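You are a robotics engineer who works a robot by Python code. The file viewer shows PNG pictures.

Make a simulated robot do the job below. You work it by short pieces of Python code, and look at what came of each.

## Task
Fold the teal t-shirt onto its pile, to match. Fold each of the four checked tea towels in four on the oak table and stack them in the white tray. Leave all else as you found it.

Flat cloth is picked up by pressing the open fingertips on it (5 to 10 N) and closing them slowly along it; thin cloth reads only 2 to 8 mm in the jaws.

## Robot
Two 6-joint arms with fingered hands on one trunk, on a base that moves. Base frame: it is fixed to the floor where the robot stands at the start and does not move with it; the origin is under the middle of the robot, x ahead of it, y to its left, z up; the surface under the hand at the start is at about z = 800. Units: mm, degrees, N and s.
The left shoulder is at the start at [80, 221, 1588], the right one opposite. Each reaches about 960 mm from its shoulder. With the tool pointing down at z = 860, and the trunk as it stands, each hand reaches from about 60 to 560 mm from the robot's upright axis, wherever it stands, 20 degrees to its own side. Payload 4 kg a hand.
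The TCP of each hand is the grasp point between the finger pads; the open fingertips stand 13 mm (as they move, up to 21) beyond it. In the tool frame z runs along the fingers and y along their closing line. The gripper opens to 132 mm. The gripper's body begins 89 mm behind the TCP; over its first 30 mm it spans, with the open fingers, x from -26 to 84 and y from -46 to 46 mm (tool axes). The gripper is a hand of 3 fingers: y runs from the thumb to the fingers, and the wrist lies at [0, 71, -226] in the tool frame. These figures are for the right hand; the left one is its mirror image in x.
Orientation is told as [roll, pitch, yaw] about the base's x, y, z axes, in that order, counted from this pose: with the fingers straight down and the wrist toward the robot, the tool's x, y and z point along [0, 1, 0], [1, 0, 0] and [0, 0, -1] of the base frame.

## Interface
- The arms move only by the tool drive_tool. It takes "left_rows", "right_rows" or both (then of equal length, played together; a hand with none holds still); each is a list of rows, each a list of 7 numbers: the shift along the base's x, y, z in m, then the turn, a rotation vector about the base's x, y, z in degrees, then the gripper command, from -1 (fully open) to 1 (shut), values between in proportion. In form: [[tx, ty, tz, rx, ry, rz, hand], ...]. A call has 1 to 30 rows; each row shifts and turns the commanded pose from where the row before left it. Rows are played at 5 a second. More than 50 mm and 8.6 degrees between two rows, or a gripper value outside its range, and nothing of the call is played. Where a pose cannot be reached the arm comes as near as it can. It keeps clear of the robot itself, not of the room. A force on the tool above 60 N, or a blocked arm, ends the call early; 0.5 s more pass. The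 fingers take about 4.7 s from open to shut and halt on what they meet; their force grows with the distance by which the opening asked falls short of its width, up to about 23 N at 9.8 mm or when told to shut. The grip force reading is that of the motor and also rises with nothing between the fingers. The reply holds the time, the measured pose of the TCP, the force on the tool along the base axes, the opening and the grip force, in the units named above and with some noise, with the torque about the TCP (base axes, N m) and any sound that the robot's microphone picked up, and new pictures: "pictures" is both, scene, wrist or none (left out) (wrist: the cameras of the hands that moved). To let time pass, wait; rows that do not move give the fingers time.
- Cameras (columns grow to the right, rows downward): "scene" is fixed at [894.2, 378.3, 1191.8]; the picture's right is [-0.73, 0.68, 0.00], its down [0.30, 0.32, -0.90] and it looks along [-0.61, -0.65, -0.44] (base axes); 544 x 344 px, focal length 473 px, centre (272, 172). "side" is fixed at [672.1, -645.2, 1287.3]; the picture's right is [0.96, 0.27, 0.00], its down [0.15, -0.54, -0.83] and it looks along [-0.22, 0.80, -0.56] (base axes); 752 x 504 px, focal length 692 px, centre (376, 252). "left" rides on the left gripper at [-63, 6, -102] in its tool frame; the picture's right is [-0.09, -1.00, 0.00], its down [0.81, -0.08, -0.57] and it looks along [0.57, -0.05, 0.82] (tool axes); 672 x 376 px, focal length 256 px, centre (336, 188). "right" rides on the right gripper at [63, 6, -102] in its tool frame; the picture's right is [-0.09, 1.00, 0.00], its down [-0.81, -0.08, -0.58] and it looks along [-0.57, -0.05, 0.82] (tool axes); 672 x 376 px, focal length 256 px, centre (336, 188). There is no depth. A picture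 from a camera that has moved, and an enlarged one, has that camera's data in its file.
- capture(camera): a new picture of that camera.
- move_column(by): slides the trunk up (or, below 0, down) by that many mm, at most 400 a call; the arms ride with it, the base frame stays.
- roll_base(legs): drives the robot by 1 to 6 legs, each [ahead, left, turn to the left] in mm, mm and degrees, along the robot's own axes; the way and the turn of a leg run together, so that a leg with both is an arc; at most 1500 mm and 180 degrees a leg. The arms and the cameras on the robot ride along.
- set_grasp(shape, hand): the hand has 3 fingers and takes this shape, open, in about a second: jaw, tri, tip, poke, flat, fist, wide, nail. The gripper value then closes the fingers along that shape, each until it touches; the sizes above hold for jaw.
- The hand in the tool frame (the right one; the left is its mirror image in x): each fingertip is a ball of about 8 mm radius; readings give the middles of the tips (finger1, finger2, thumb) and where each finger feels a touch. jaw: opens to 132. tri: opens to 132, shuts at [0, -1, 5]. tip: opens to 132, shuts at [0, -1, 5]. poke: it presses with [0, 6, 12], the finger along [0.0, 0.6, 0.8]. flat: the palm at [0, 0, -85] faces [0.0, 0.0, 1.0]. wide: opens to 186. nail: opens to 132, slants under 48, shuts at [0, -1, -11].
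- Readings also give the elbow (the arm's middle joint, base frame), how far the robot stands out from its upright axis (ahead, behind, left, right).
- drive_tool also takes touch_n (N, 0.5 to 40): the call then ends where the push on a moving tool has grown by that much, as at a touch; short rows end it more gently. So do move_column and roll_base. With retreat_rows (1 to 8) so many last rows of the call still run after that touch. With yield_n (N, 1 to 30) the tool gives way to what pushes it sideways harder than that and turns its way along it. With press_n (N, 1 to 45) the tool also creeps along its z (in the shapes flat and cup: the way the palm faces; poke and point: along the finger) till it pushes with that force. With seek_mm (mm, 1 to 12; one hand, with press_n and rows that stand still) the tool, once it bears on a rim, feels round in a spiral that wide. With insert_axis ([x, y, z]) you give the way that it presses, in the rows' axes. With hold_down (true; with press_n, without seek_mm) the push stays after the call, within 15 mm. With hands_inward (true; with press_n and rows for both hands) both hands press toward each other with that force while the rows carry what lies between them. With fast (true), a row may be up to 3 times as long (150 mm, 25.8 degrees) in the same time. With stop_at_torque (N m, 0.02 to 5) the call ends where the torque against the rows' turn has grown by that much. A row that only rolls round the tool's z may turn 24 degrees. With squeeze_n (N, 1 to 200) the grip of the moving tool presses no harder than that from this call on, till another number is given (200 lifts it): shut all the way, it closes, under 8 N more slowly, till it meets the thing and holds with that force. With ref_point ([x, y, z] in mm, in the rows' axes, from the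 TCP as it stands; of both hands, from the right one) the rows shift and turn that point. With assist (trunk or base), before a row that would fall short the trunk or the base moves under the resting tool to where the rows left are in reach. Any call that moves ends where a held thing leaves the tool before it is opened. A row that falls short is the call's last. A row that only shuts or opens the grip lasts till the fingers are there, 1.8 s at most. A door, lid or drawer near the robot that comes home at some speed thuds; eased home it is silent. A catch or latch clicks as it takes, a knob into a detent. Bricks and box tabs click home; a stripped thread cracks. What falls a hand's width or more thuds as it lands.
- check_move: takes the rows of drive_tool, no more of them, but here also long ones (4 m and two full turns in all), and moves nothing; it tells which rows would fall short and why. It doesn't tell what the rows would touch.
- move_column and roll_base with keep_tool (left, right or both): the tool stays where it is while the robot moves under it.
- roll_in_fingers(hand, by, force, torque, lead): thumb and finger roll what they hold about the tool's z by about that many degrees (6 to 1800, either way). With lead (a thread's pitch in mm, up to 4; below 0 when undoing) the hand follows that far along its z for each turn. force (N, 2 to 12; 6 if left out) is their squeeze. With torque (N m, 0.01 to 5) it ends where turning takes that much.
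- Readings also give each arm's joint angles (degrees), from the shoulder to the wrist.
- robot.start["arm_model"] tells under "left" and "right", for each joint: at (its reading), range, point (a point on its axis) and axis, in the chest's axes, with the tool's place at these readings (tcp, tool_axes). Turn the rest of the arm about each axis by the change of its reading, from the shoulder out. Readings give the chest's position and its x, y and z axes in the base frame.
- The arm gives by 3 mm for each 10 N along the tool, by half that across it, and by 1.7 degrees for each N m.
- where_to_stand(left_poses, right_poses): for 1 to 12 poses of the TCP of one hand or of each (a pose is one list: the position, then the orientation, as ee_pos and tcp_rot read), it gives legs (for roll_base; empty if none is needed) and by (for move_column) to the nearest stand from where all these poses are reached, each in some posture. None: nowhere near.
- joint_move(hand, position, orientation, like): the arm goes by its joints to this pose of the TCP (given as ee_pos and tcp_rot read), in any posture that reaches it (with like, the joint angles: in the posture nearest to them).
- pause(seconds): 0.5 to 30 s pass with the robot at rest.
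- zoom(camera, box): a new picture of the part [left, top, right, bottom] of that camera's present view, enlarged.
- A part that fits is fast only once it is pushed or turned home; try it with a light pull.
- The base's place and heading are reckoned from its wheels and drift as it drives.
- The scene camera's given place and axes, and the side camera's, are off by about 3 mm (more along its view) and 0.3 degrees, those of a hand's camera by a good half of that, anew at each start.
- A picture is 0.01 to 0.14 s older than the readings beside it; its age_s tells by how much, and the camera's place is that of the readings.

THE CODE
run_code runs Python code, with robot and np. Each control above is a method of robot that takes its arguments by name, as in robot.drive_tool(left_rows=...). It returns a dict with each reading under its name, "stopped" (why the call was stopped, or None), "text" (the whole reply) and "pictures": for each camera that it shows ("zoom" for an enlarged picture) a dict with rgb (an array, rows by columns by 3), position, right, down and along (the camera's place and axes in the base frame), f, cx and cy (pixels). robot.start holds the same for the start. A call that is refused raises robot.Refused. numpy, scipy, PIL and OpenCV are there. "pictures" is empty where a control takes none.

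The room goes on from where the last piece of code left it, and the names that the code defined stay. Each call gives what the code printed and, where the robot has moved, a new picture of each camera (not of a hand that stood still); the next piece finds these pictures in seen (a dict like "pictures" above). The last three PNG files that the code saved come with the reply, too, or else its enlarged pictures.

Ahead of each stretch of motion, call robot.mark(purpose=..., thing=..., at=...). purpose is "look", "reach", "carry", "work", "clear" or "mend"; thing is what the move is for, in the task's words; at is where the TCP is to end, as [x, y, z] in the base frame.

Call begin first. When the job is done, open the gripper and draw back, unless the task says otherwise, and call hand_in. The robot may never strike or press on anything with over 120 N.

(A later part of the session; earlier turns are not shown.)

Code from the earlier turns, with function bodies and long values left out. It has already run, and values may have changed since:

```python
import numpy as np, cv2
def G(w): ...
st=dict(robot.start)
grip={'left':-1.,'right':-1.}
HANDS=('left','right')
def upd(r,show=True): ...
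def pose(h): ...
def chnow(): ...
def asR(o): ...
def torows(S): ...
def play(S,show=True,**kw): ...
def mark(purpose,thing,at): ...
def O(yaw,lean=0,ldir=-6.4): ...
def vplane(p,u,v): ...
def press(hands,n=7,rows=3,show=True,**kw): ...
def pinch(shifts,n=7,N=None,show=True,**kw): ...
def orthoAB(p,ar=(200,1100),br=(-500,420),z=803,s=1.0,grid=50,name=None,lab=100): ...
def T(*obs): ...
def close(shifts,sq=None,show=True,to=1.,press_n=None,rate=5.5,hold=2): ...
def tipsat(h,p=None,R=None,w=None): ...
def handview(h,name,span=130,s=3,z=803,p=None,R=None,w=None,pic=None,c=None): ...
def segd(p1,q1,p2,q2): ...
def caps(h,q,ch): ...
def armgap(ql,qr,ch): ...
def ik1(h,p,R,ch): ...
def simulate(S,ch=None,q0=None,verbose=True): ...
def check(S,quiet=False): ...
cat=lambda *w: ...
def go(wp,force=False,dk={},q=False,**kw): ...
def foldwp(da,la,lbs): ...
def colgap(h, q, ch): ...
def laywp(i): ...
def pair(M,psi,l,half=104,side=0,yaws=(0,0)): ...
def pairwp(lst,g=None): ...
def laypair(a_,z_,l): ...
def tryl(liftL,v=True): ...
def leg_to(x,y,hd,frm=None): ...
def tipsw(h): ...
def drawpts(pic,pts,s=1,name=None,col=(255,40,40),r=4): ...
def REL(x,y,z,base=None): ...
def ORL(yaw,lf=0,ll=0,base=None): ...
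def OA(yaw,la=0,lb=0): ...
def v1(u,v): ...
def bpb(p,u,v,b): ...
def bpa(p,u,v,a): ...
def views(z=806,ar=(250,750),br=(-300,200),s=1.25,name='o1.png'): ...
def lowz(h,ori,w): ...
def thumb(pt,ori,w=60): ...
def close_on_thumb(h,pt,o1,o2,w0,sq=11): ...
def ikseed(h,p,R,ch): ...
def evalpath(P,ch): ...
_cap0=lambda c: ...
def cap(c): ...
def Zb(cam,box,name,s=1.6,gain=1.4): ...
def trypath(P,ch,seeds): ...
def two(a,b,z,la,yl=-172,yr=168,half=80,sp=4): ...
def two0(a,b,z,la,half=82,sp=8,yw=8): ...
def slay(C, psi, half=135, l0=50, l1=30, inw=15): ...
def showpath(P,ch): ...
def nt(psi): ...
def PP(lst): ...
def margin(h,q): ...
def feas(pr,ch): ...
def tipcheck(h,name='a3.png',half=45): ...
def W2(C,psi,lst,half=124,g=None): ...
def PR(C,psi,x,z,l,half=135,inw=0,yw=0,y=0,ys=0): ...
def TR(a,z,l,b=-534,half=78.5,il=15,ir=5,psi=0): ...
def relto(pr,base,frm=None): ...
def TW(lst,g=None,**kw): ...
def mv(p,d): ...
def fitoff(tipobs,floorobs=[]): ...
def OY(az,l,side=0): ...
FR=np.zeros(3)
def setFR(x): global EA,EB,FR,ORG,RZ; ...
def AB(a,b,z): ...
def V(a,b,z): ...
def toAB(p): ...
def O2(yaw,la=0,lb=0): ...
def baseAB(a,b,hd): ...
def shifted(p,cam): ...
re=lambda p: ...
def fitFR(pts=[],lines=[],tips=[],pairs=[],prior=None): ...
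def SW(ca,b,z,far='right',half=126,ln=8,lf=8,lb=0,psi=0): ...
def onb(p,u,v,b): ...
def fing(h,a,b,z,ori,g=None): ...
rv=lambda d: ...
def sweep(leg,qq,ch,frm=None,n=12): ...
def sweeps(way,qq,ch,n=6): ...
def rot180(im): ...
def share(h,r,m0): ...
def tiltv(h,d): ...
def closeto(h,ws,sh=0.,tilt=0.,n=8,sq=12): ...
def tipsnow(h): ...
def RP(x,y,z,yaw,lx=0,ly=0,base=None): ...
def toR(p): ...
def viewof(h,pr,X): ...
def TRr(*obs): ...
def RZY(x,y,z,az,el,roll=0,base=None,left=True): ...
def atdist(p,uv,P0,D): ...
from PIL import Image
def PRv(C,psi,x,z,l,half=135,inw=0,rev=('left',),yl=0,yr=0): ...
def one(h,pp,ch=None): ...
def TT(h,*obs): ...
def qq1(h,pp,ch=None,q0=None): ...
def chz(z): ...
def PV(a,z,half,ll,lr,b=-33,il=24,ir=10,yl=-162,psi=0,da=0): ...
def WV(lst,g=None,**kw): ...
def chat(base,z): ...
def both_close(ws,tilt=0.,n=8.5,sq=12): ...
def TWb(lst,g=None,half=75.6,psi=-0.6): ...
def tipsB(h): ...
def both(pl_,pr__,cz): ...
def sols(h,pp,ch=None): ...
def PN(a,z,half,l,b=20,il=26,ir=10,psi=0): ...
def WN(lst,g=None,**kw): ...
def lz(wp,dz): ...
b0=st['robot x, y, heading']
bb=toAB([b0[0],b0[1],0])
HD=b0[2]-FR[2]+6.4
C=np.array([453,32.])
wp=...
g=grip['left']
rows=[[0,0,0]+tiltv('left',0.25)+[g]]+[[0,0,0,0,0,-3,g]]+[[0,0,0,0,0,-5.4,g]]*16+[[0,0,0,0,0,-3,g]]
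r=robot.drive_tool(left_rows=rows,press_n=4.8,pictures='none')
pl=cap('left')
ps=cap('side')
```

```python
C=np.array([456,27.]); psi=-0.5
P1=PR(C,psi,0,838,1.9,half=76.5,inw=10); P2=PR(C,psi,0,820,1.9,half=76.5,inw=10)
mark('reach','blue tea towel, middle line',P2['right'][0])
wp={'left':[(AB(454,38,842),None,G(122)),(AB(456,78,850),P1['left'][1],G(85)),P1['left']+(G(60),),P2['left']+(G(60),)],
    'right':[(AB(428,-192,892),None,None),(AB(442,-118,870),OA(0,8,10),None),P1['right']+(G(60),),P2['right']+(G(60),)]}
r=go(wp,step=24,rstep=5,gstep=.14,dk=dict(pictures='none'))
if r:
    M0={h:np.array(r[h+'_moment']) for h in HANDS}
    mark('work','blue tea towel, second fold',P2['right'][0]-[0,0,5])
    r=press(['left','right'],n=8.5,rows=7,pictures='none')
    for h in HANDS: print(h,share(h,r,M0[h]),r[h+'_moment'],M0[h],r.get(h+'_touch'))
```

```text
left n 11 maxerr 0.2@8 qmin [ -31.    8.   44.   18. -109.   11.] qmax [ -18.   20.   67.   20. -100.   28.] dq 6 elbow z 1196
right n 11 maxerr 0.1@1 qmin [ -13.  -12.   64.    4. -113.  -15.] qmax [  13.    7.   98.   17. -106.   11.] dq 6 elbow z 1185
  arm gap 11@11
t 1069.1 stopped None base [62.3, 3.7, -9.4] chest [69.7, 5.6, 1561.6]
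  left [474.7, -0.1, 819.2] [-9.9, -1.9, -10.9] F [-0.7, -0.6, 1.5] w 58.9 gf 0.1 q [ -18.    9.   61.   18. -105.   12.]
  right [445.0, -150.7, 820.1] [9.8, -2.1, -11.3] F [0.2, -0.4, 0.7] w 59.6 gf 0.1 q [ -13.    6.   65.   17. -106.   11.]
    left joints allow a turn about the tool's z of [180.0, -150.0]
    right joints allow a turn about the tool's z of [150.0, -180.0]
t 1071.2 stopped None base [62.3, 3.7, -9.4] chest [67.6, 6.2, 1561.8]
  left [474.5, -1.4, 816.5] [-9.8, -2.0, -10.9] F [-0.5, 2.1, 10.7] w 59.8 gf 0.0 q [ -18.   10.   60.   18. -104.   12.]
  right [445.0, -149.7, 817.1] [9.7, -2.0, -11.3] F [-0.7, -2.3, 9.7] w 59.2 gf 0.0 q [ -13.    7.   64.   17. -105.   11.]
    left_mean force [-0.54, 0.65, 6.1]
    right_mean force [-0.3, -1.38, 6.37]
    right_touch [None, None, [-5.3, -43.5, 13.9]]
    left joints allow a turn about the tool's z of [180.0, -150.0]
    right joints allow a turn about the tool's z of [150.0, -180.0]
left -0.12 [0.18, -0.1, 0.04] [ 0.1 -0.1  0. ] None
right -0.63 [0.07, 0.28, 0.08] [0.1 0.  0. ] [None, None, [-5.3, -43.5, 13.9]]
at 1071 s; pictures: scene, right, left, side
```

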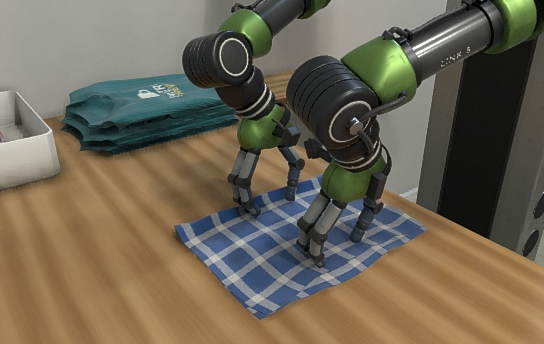

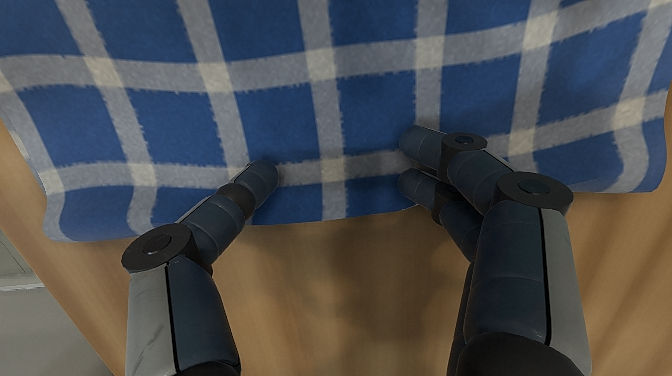

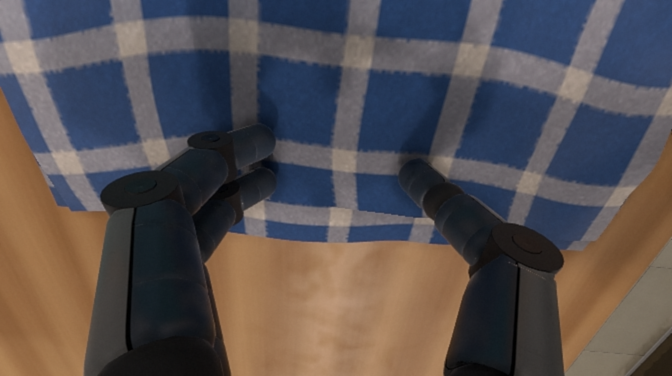

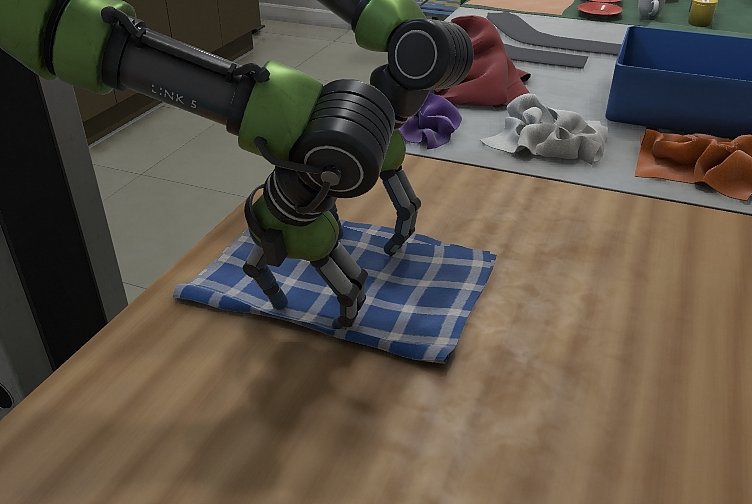

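```python
r=both_close([56,51,46,41],tilt={'left':-0.2,'right':0.2})
```

```text
t 1074.7 stopped None base [62.4, 3.7, -9.4] chest [68.9, 5.8, 1561.7]
  left [476.2, -2.4, 815.4] [-9.8, -2.3, -11.0] F [1.2, -0.5, 8.3] w 32.0 gf 1.0 q [ -18.   10.   59.   18. -104.   12.]
  right [447.1, -149.3, 815.7] [9.9, -2.1, -11.2] F [1.5, -1.7, 7.1] w 31.1 gf 1.0 q [ -13.    7.   63.   17. -105.   10.]
    left_mean force [0.31, -0.12, 7.75]
    right_mean force [0.66, -1.48, 7.09]
    left joints allow a turn about the tool's z of [180.0, -150.0]
    right joints allow a turn about the tool's z of [150.0, -180.0]
left 0.33 [0.13, -0.21, 0.03] None
right 0.57 [0.04, -0.05, 0.01] None
at 1075 s; pictures: scene, right, left, side
```

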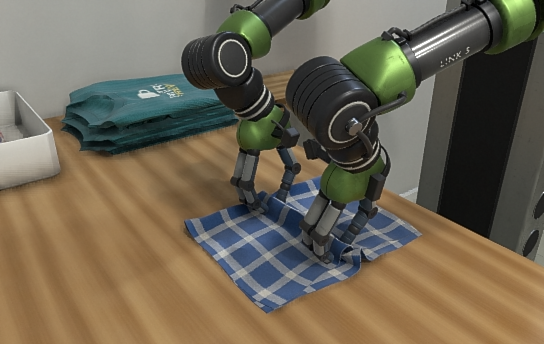

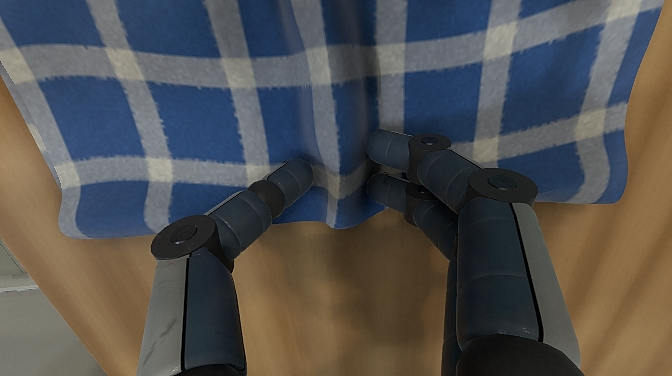

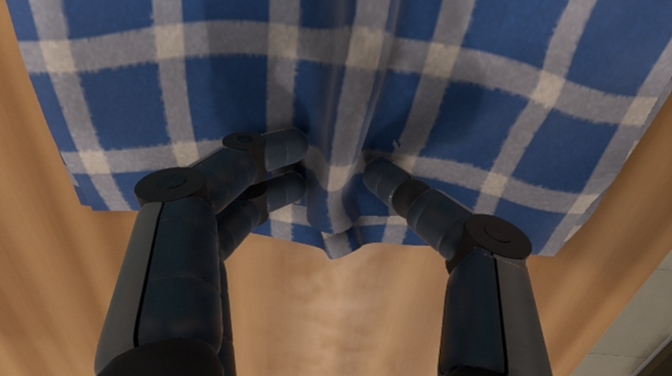

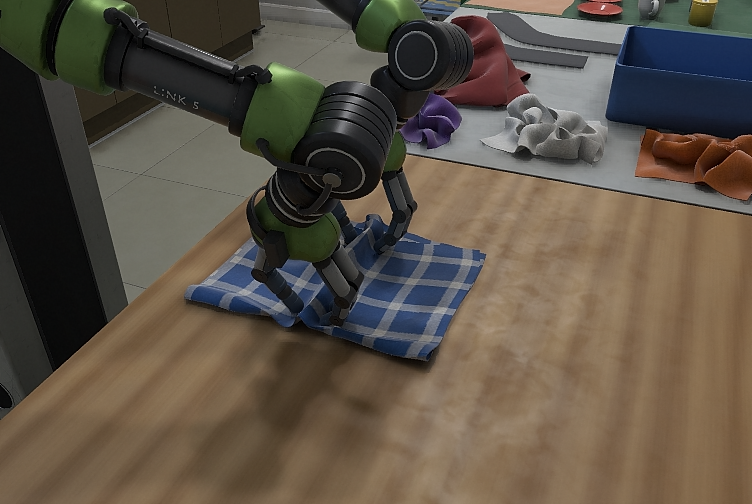

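```python
rows={h+'_rows':[[0,0,0]+tiltv(h,-0.6)+[G(32)]]+[[0,0,0,0,0,0,G(w)] for w in (26,20,14,8,3)]+[[0,0,0,0,0,0,1.]]*3 for h in HANDS}
r=robot.drive_tool(**rows,press_n=8,squeeze_n=12); upd(r)
for h in HANDS: grip[h]=1.
print(r['stopped'])
if min(st['left_gripper_width'],st['right_gripper_width'])>7 and max(st['left_gripper_width'],st['right_gripper_width'])<17 and not r['stopped']:
    mark('work','blue tea towel, second fold',PR(C,psi,28,985,30,half=76,inw=10)['right'][0])
    upd(robot.move_column(by=25),False)
    Cn=(toAB(pose('left')[0])+toAB(pose('right')[0]))[:2]/2; print(Cn,np.linalg.norm(pose('left')[0]-pose('right')[0]))
    r=go(W2(Cn,psi,[(2,885,10,10)],half=75.3),step=18,rstep=4,q=True)
    zs=Zb('side',[160,160,510,400],'a1.png',s=1.4,gain=1.4)
```

```text
t 1077.5 stopped None base [62.3, 3.7, -9.4] chest [68.3, 6.0, 1561.7]
  left [475.0, -2.3, 814.5] [-10.1, -2.9, -11.0] F [0.2, -0.5, 7.1] w 13.1 gf 12.0 q [ -18.    9.   60.   18. -103.   11.]
  right [446.7, -149.4, 815.4] [9.8, -2.4, -11.2] F [0.4, -0.7, 8.5] w 12.2 gf 11.7 q [ -13.    7.   63.   17. -105.   10.]
    left_mean force [0.23, -0.34, 7.1]
    right_mean force [1.2, -0.61, 8.09]
    left joints allow a turn about the tool's z of [180.0, -150.0]
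    right joints allow a turn about the tool's z of [150.0, -180.0]
None
[456.3  27.2] 150.3884969005276
t 1080.1 stopped None base [62.3, 3.7, -9.4] chest [69.2, 5.8, 1586.1]
  left [475.9, -2.0, 885.3] [-9.9, -9.9, -10.4] F [-0.5, -0.5, 0.2] w 8.3 gf 11.8 q [ -19.    1.   79.   17. -107.   15.]
  right [448.2, -150.2, 885.3] [10.1, -10.1, -12.1] F [0.3, 0.4, -0.2] w 11.0 gf 11.4 q [ -14.   -1.   82.   17. -107.   14.]
    left joints allow a turn about the tool's z of [190.0, -150.0]
    right joints allow a turn about the tool's z of [150.0, -180.0]
at 1080 s; pictures: scene, right, left, side, a1.png
```

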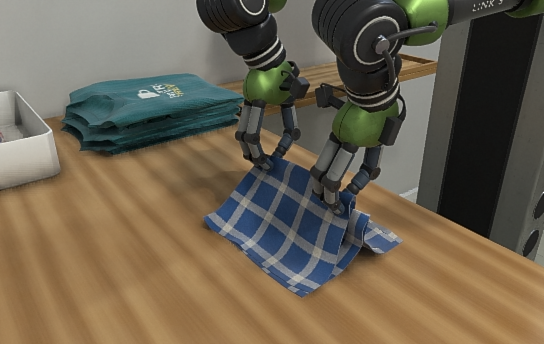

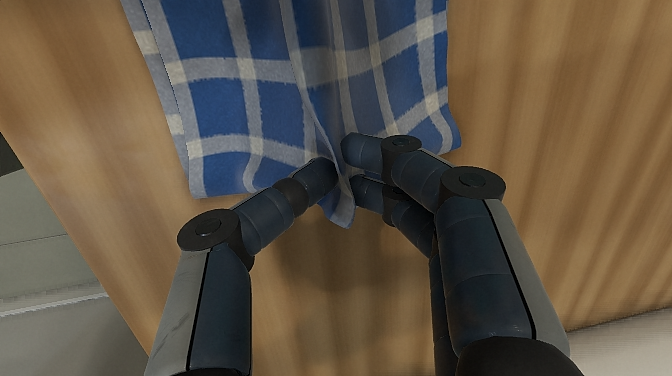

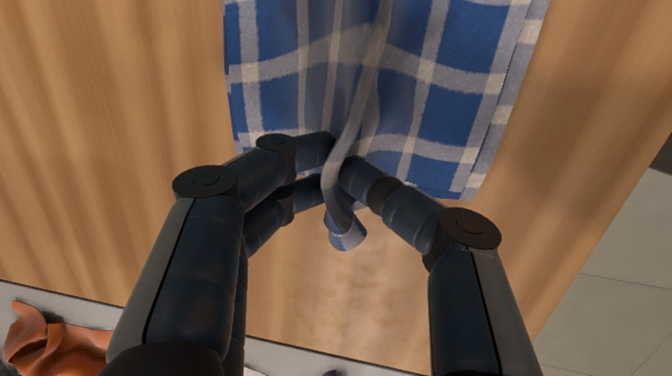

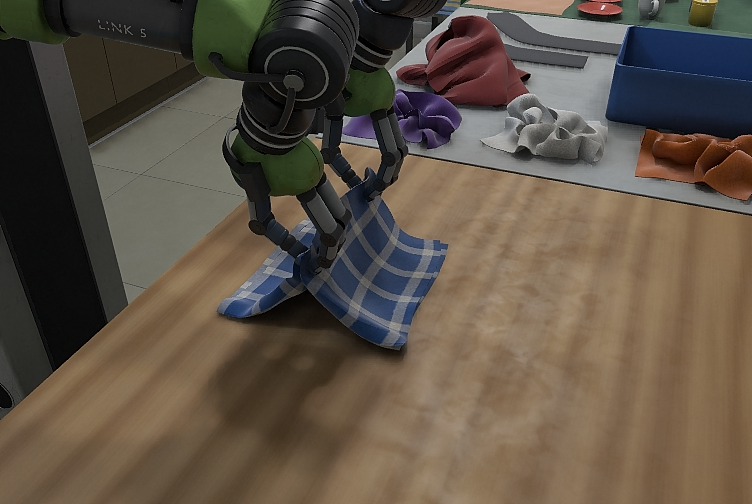

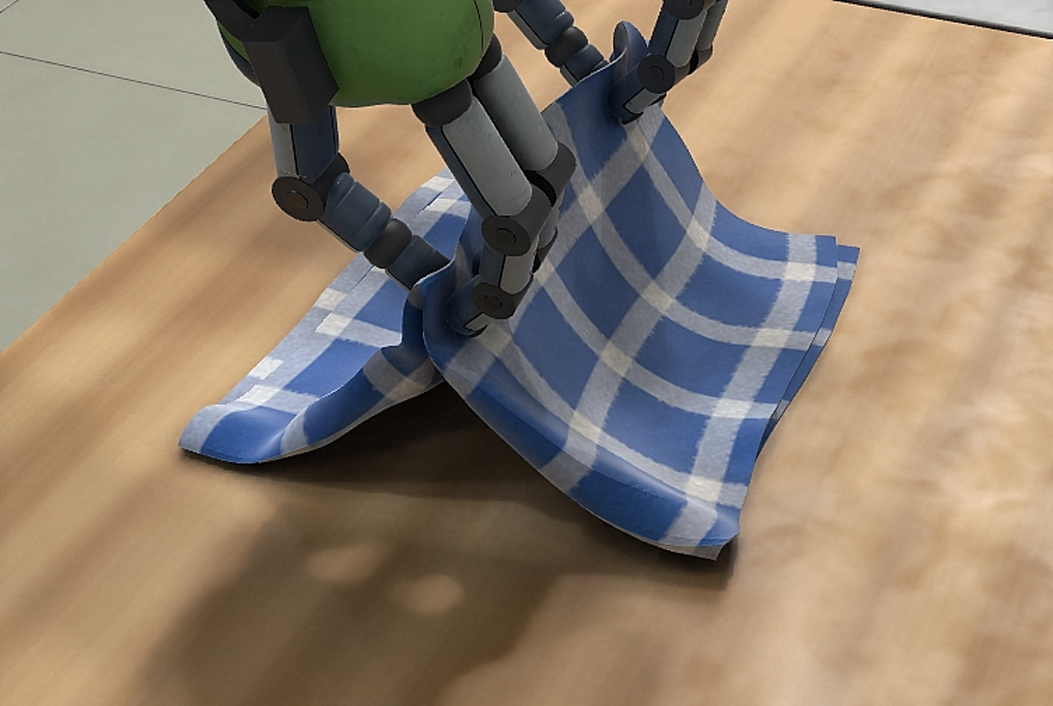

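```python
BT=baseAB(230,-280,-20)
PT=relto(TR(765,1120,50,b=-538,half=75.6),BT)
wp=W2(Cn,psi,[(6,945,21,10),(28,985,30,10)],half=75.3)
for h in HANDS: wp[h].append(PT[h]+(None,))
mark('carry','blue tea towel',TR(777,866,15,b=-547,half=75.6)['right'][0])
r=go(wp,step=24,rstep=5)
print(leg_to(*BT))
zs=Zb('side',[380,60,620,360],'a1.png',s=1.3,gain=1.4)
```

```text
left n 16 maxerr 0.0@0 qmin [ -36.   -8.   78.    2. -107.   15.] qmax [-19.   9. 111.  17. -95.  45.] dq 7 elbow z 1209
right n 16 maxerr 0.0@0 qmin [ -17.  -11.   81.    7. -108.  -17.] qmax [   4.    5.  114.   17. -103.   17.] dq 7 elbow z 1209
  arm gap 5@13
t 1084.1 stopped None base [62.3, 3.7, -9.4] chest [69.3, 5.2, 1586.1]
  left [609.0, -139.8, 1119.6] [-20.4, -49.4, 13.5] F [-0.3, -1.0, 1.9] w 7.9 gf 11.9 q [-36.   8. 104.   2. -95.  45.]
  right [619.9, -290.3, 1119.2] [6.7, -49.8, 1.0] F [-1.0, 2.2, 0.5] w 10.6 gf 11.3 q [   4.    4.  110.    8. -106.  -17.]
    left joints allow a turn about the tool's z of [230.0, -100.0]
    right joints allow a turn about the tool's z of [190.0, -140.0]
[212.91498864376754, -291.3881681014873, -14.84651498136778]
at 1084 s; pictures: scene, right, left, side, a1.png
```

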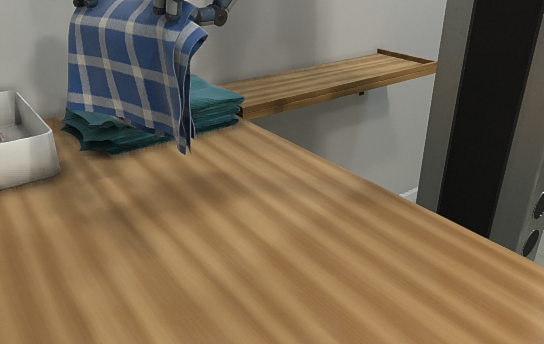

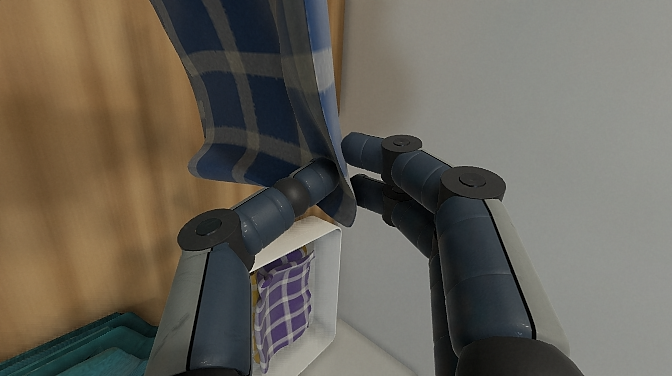

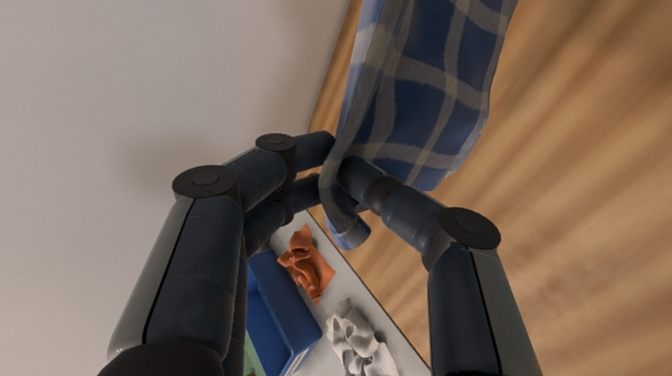

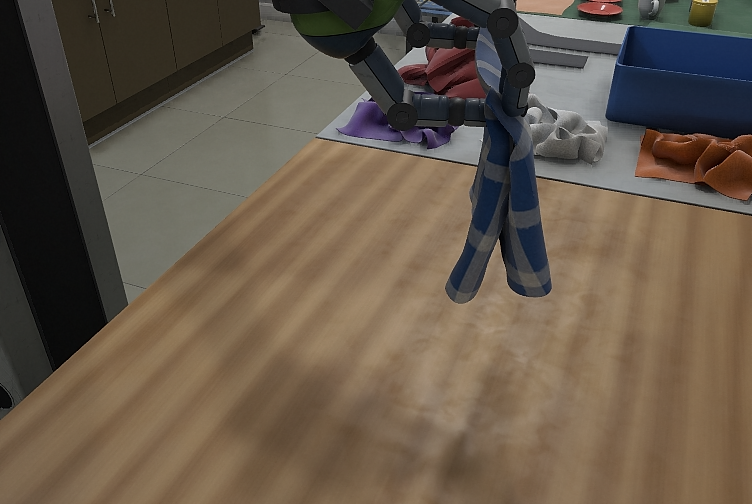

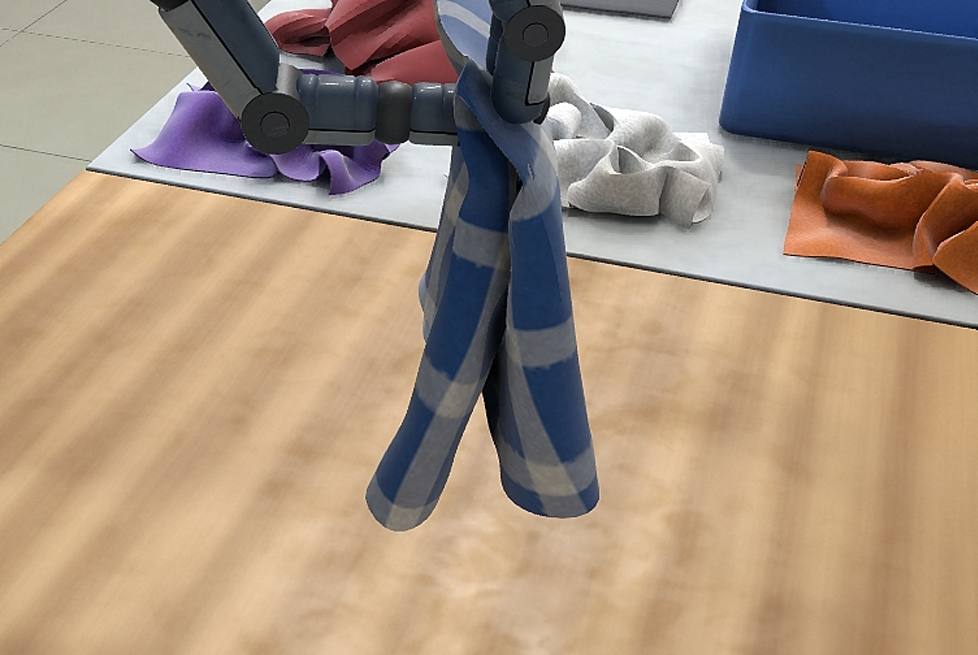

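```python
r=robot.roll_base(legs=[leg_to(*BT)]); upd(r)
r=robot.move_column(by=-52); upd(r)
print(toAB(pose('left')[0]),toAB(pose('right')[0]))
pl=cap('left'); pr_=cap('right')
Image.fromarray(np.hstack([orthoAB(pl,z=890,ar=(620,920),br=(-740,-340),s=1.65,lab=50),orthoAB(pr_,z=890,ar=(620,920),br=(-740,-340),s=1.65,lab=50)])).save('o1.png')
Image.fromarray(np.hstack([orthoAB(pl,z=836,ar=(620,920),br=(-740,-340),s=1.65,lab=50),orthoAB(pr_,z=836,ar=(620,920),br=(-740,-340),s=1.65,lab=50)])).save('a2.png')
```

```text
t 1088.8 stopped None base [190.3, -334.3, -24.3] chest [192.3, -340.9, 1586.1]
  left [677.8, -617.2, 1118.9] [-20.2, -49.4, -1.2] F [-1.0, -1.3, 1.7] w 7.9 gf 12.1 q [-36.   8. 104.   2. -95.  45.]
  right [650.2, -765.6, 1118.3] [6.8, -49.8, -13.8] F [0.1, 2.0, 0.7] w 10.6 gf 12.1 q [   4.    4.  110.    8. -106.  -17.]
t 1090.0 stopped None base [190.3, -334.1, -24.3] chest [191.9, -338.9, 1534.0]
  left [677.4, -615.8, 1068.6] [-20.4, -49.4, -1.1] F [-1.1, -0.7, 2.2] w 7.9 gf 12.3 q [-36.   8. 104.   2. -95.  45.]
  right [649.7, -764.0, 1068.1] [6.7, -49.8, -13.7] F [-0.6, 1.2, 1.2] w 10.6 gf 11.5 q [   4.    4.  110.    8. -106.  -17.]
[ 769.1 -463.5 1068.6] [ 769.3 -614.2 1068.1]
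at 1090 s; pictures: scene, right, left, side, o1.png, a2.png
```

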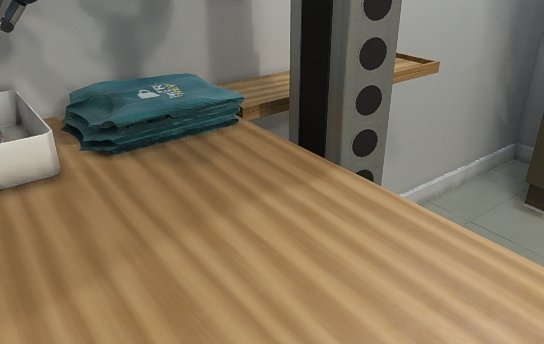

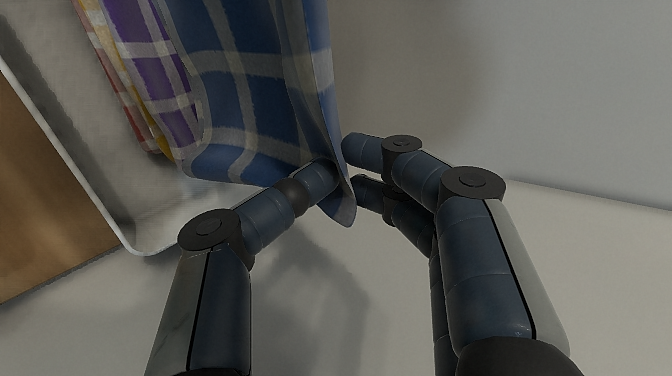

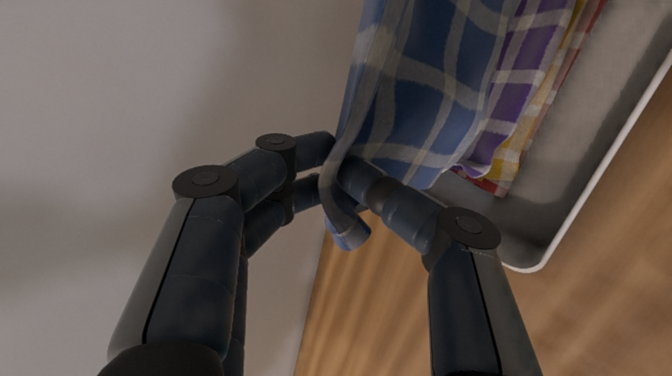

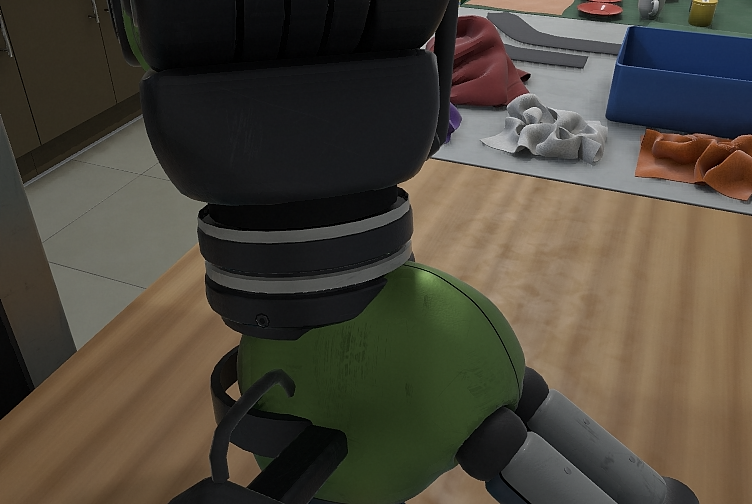

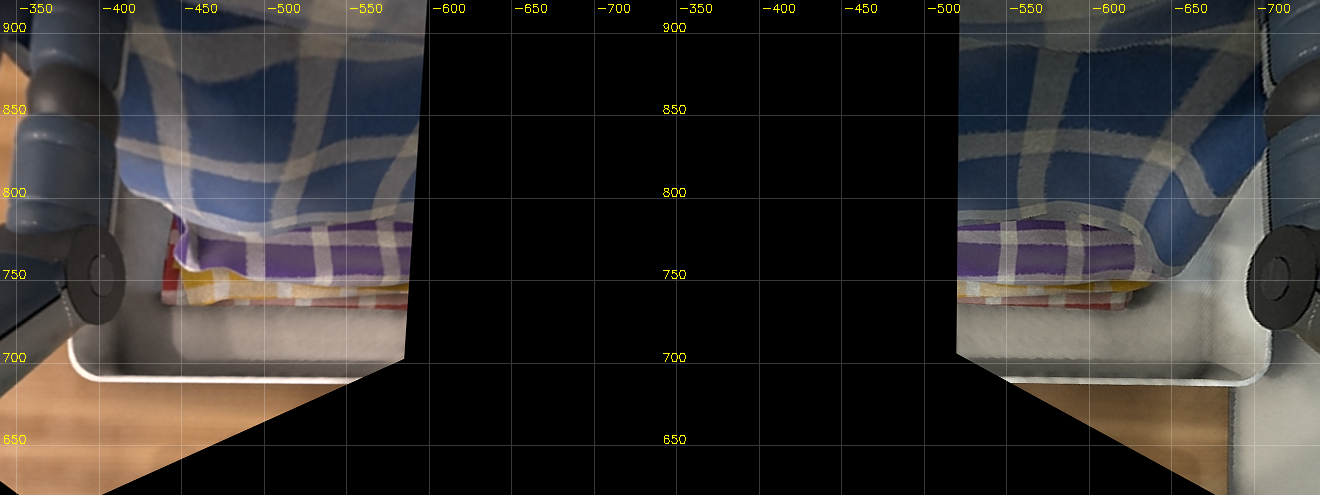

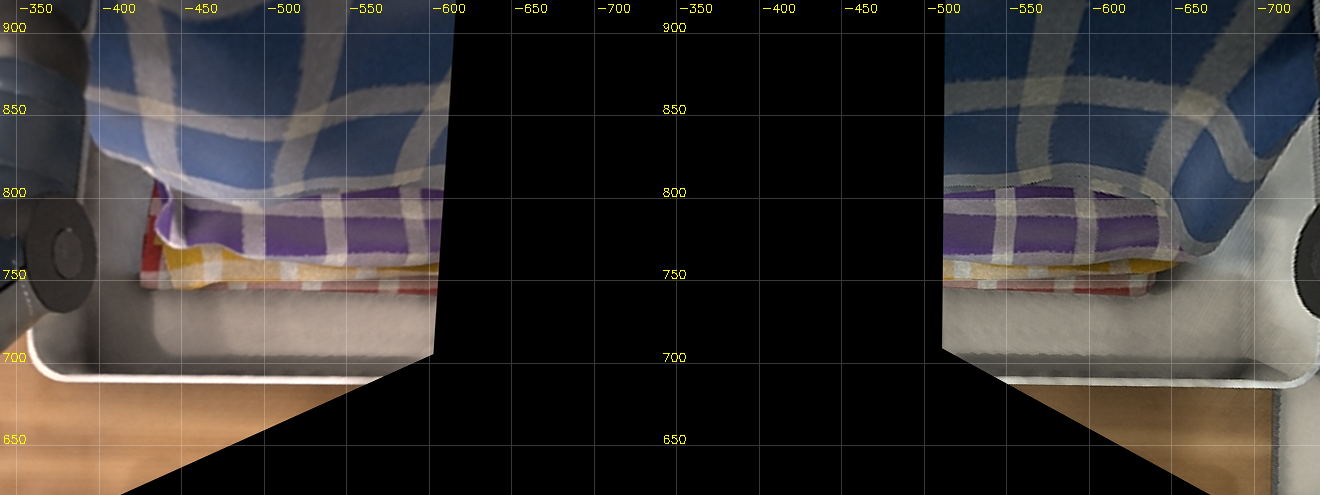

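```python
r=go(TWb([(820,1040,47,-556),(885,1008,46,-568),(901,988,46,-572),(901,972,45,-572),(897,969,44,-562),(893,967,43,-552)],half=75.4,psi=-0.5),step=16,rstep=4)
pl=cap('left'); pr_=cap('right')
Image.fromarray(np.hstack([orthoAB(pl,z=835,ar=(720,980),br=(-700,-380),s=2.1,lab=50),orthoAB(pr_,z=835,ar=(720,980),br=(-700,-380),s=2.1,lab=50)])).save('o1.png')
```

```text
left n 14 maxerr 0.1@1 qmin [-36.   8.  59.   2. -95.  31.] qmax [-24.  29. 103.  10. -76.  45.] dq 5 elbow z 1169
right n 14 maxerr 0.1@1 qmin [   1.    5.   62.    5. -106.  -18.] qmax [  4.  28. 109.   8. -86. -16.] dq 5 elbow z 1164
  arm gap 6@0
t 1094.3 stopped None base [190.2, -334.1, -24.3] chest [193.0, -338.5, 1534.0]
  left [797.8, -651.0, 966.1] [-18.6, -42.7, -3.9] F [-0.5, -1.8, 1.5] w 7.9 gf 12.0 q [-25.  26.  64.   9. -79.  31.]
  right [768.3, -799.1, 966.0] [6.1, -43.1, -13.6] F [0.1, 1.2, 0.7] w 10.6 gf 12.3 q [  1.  26.  65.   5. -89. -15.]
    left joints allow a turn about the tool's z of [220.0, -120.0]
    right joints allow a turn about the tool's z of [190.0, -150.0]
at 1094 s; pictures: scene, right, left, side, o1.png
```

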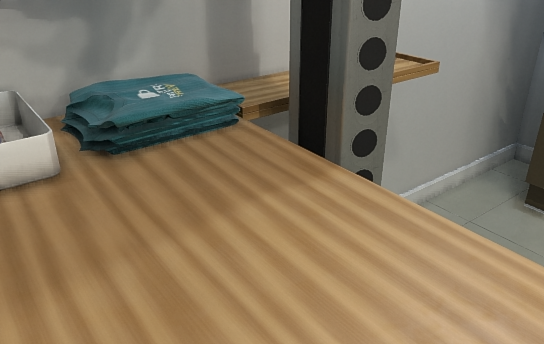

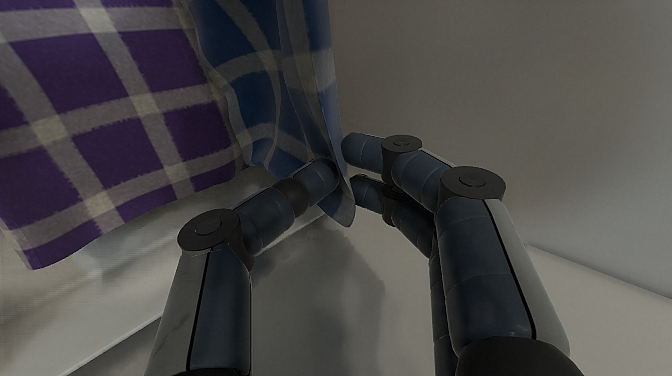

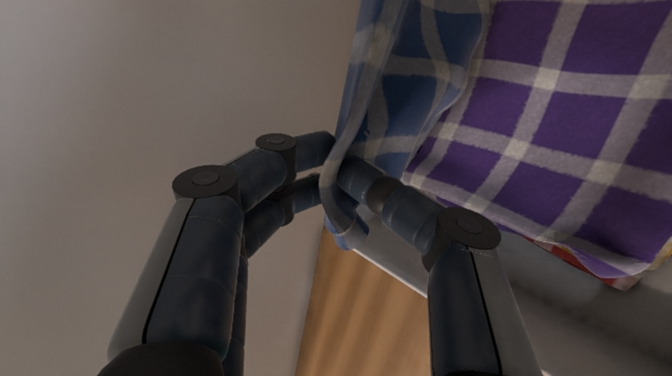

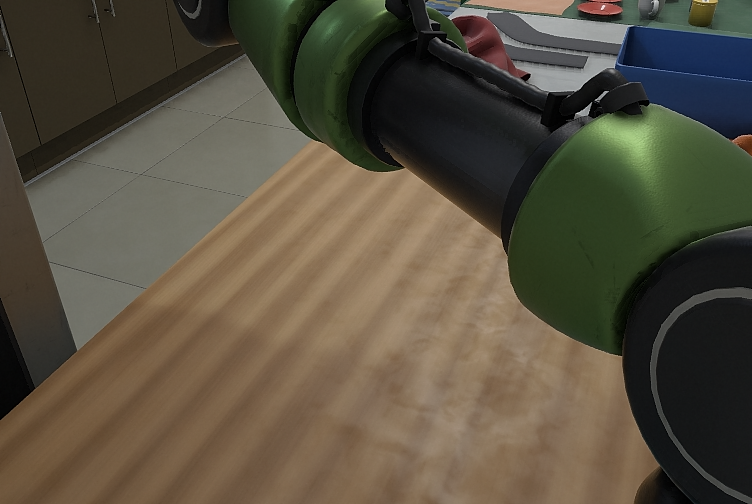

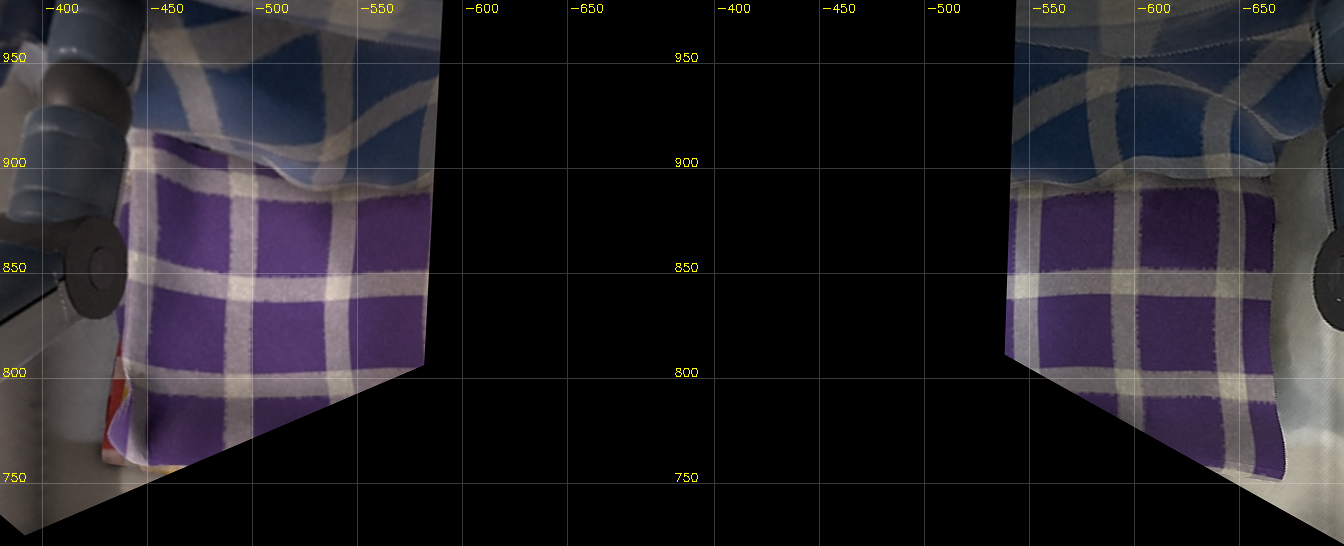

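```python
r=go(TWb([(865,961,38,-553),(835,929,30,-554),(793,876,18,-555),(780,863,15,-555)],half=75.4,psi=-0.5),step=16,rstep=4,q=True)
pl=cap('left'); pr_=cap('right')
Image.fromarray(np.hstack([orthoAB(pl,z=845,ar=(700,960),br=(-700,-380),s=2.1,lab=50),orthoAB(pr_,z=845,ar=(700,960),br=(-700,-380),s=2.1,lab=50)])).save('o1.png')
```

```text
t 1097.7 stopped None base [190.3, -334.2, -24.3] chest [193.2, -339.4, 1534.0]
  left [685.5, -634.6, 863.1] [-15.0, -14.4, -9.0] F [0.4, -0.4, 1.3] w 7.9 gf 12.4 q [-25.  31.  41.  26. -86.  28.]
  right [657.0, -782.0, 863.0] [5.0, -14.9, -11.5] F [0.4, -0.1, 0.6] w 10.4 gf 12.2 q [   1.   30.   44.   -2. -100.  -16.]
    left joints allow a turn about the tool's z of [210.0, -120.0]
    right joints allow a turn about the tool's z of [190.0, -150.0]
at 1098 s; pictures: scene, right, left, side, o1.png
```

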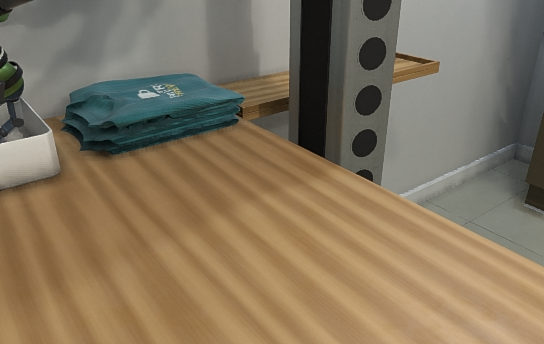

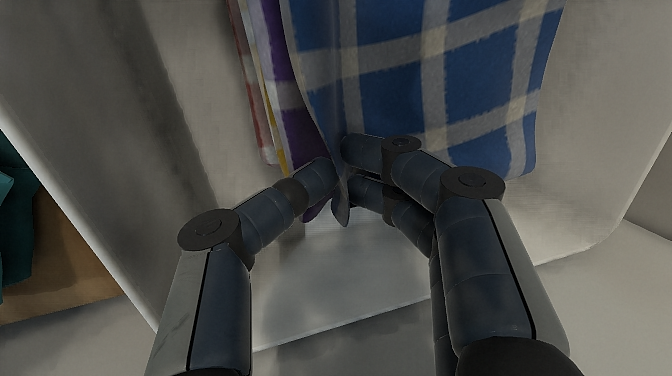

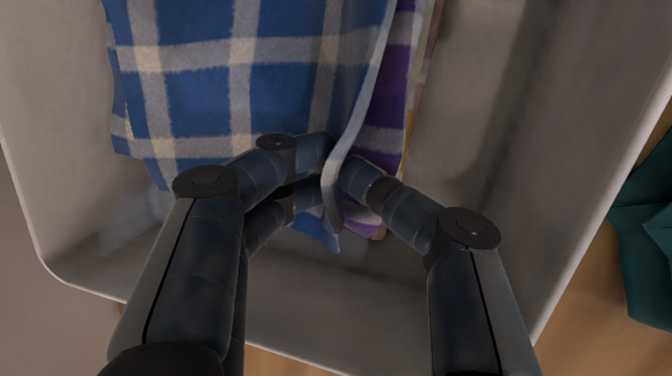

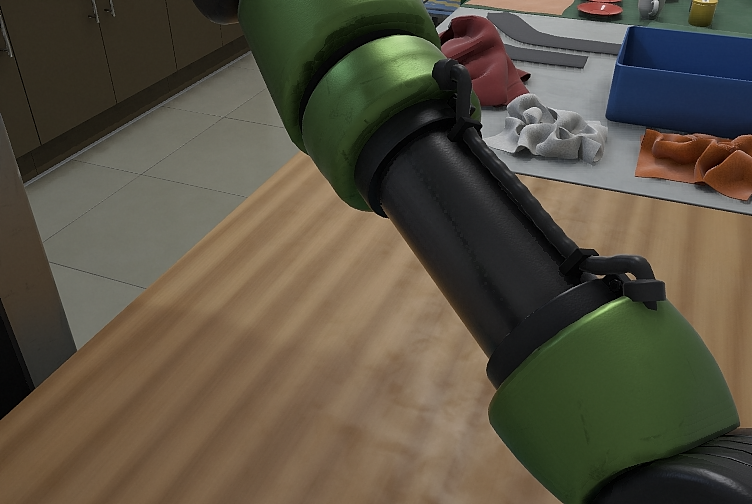

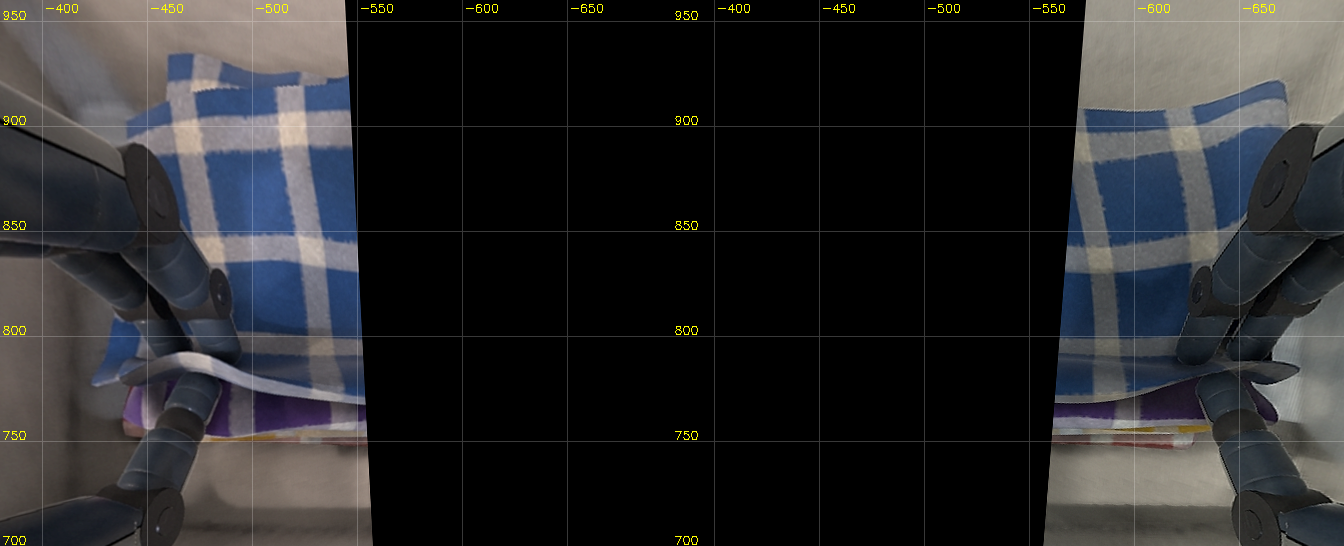

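```python
mark('clear','blue tea towel',TR(745,1005,34,b=-555,half=76)['right'][0])
r=go(TWb([(779,863,15,-555),(767,869,14,-555),(764,890,15,-555),(754,932,20,-555),(748,1005,35,-555)],g=G(22),half=76.2,psi=-0.5),step=14,rstep=4,gstep=.07)
pl=cap('left'); pr_=cap('right')
Image.fromarray(np.hstack([orthoAB(pl,z=845,ar=(660,980),br=(-720,-380),s=2,lab=50),orthoAB(pr_,z=845,ar=(660,980),br=(-720,-380),s=2,lab=50)])).save('o1.png')
zl=Zb('left',[260,0,490,190],'a1.png',s=1.5,gain=1.6)
zr=Zb('right',[190,0,410,180],'a2.png',s=1.5,gain=1.8)
```

```text
left n 17 maxerr 0.2@0 qmin [-34.  12.  39.  13. -98.  28.] qmax [-25.  32.  92.  26. -85.  44.] dq 6 elbow z 1176
right n 17 maxerr 0.1@0 qmin [   1.    9.   42.   -2. -114.  -19.] qmax [  5.  31.  98.   3. -99. -16.] dq 6 elbow z 1169
  arm gap 8@0
t 1102.0 stopped None base [190.3, -334.2, -24.3] chest [192.1, -339.0, 1534.0]
  left [654.5, -626.9, 1005.0] [-17.5, -34.4, -5.8] F [-1.0, -0.3, 1.4] w 20.5 gf 0.0 q [-34.  12.  93.  14. -98.  44.]
  right [624.7, -777.0, 1004.8] [6.2, -34.8, -13.5] F [-0.3, 0.5, 0.0] w 22.3 gf 0.1 q [   5.    9.   98.    3. -113.  -18.]
    left joints allow a turn about the tool's z of [220.0, -110.0]
    right joints allow a turn about the tool's z of [190.0, -150.0]
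at 1102 s; pictures: scene, right, left, side, o1.png, a1.png, a2.png
```

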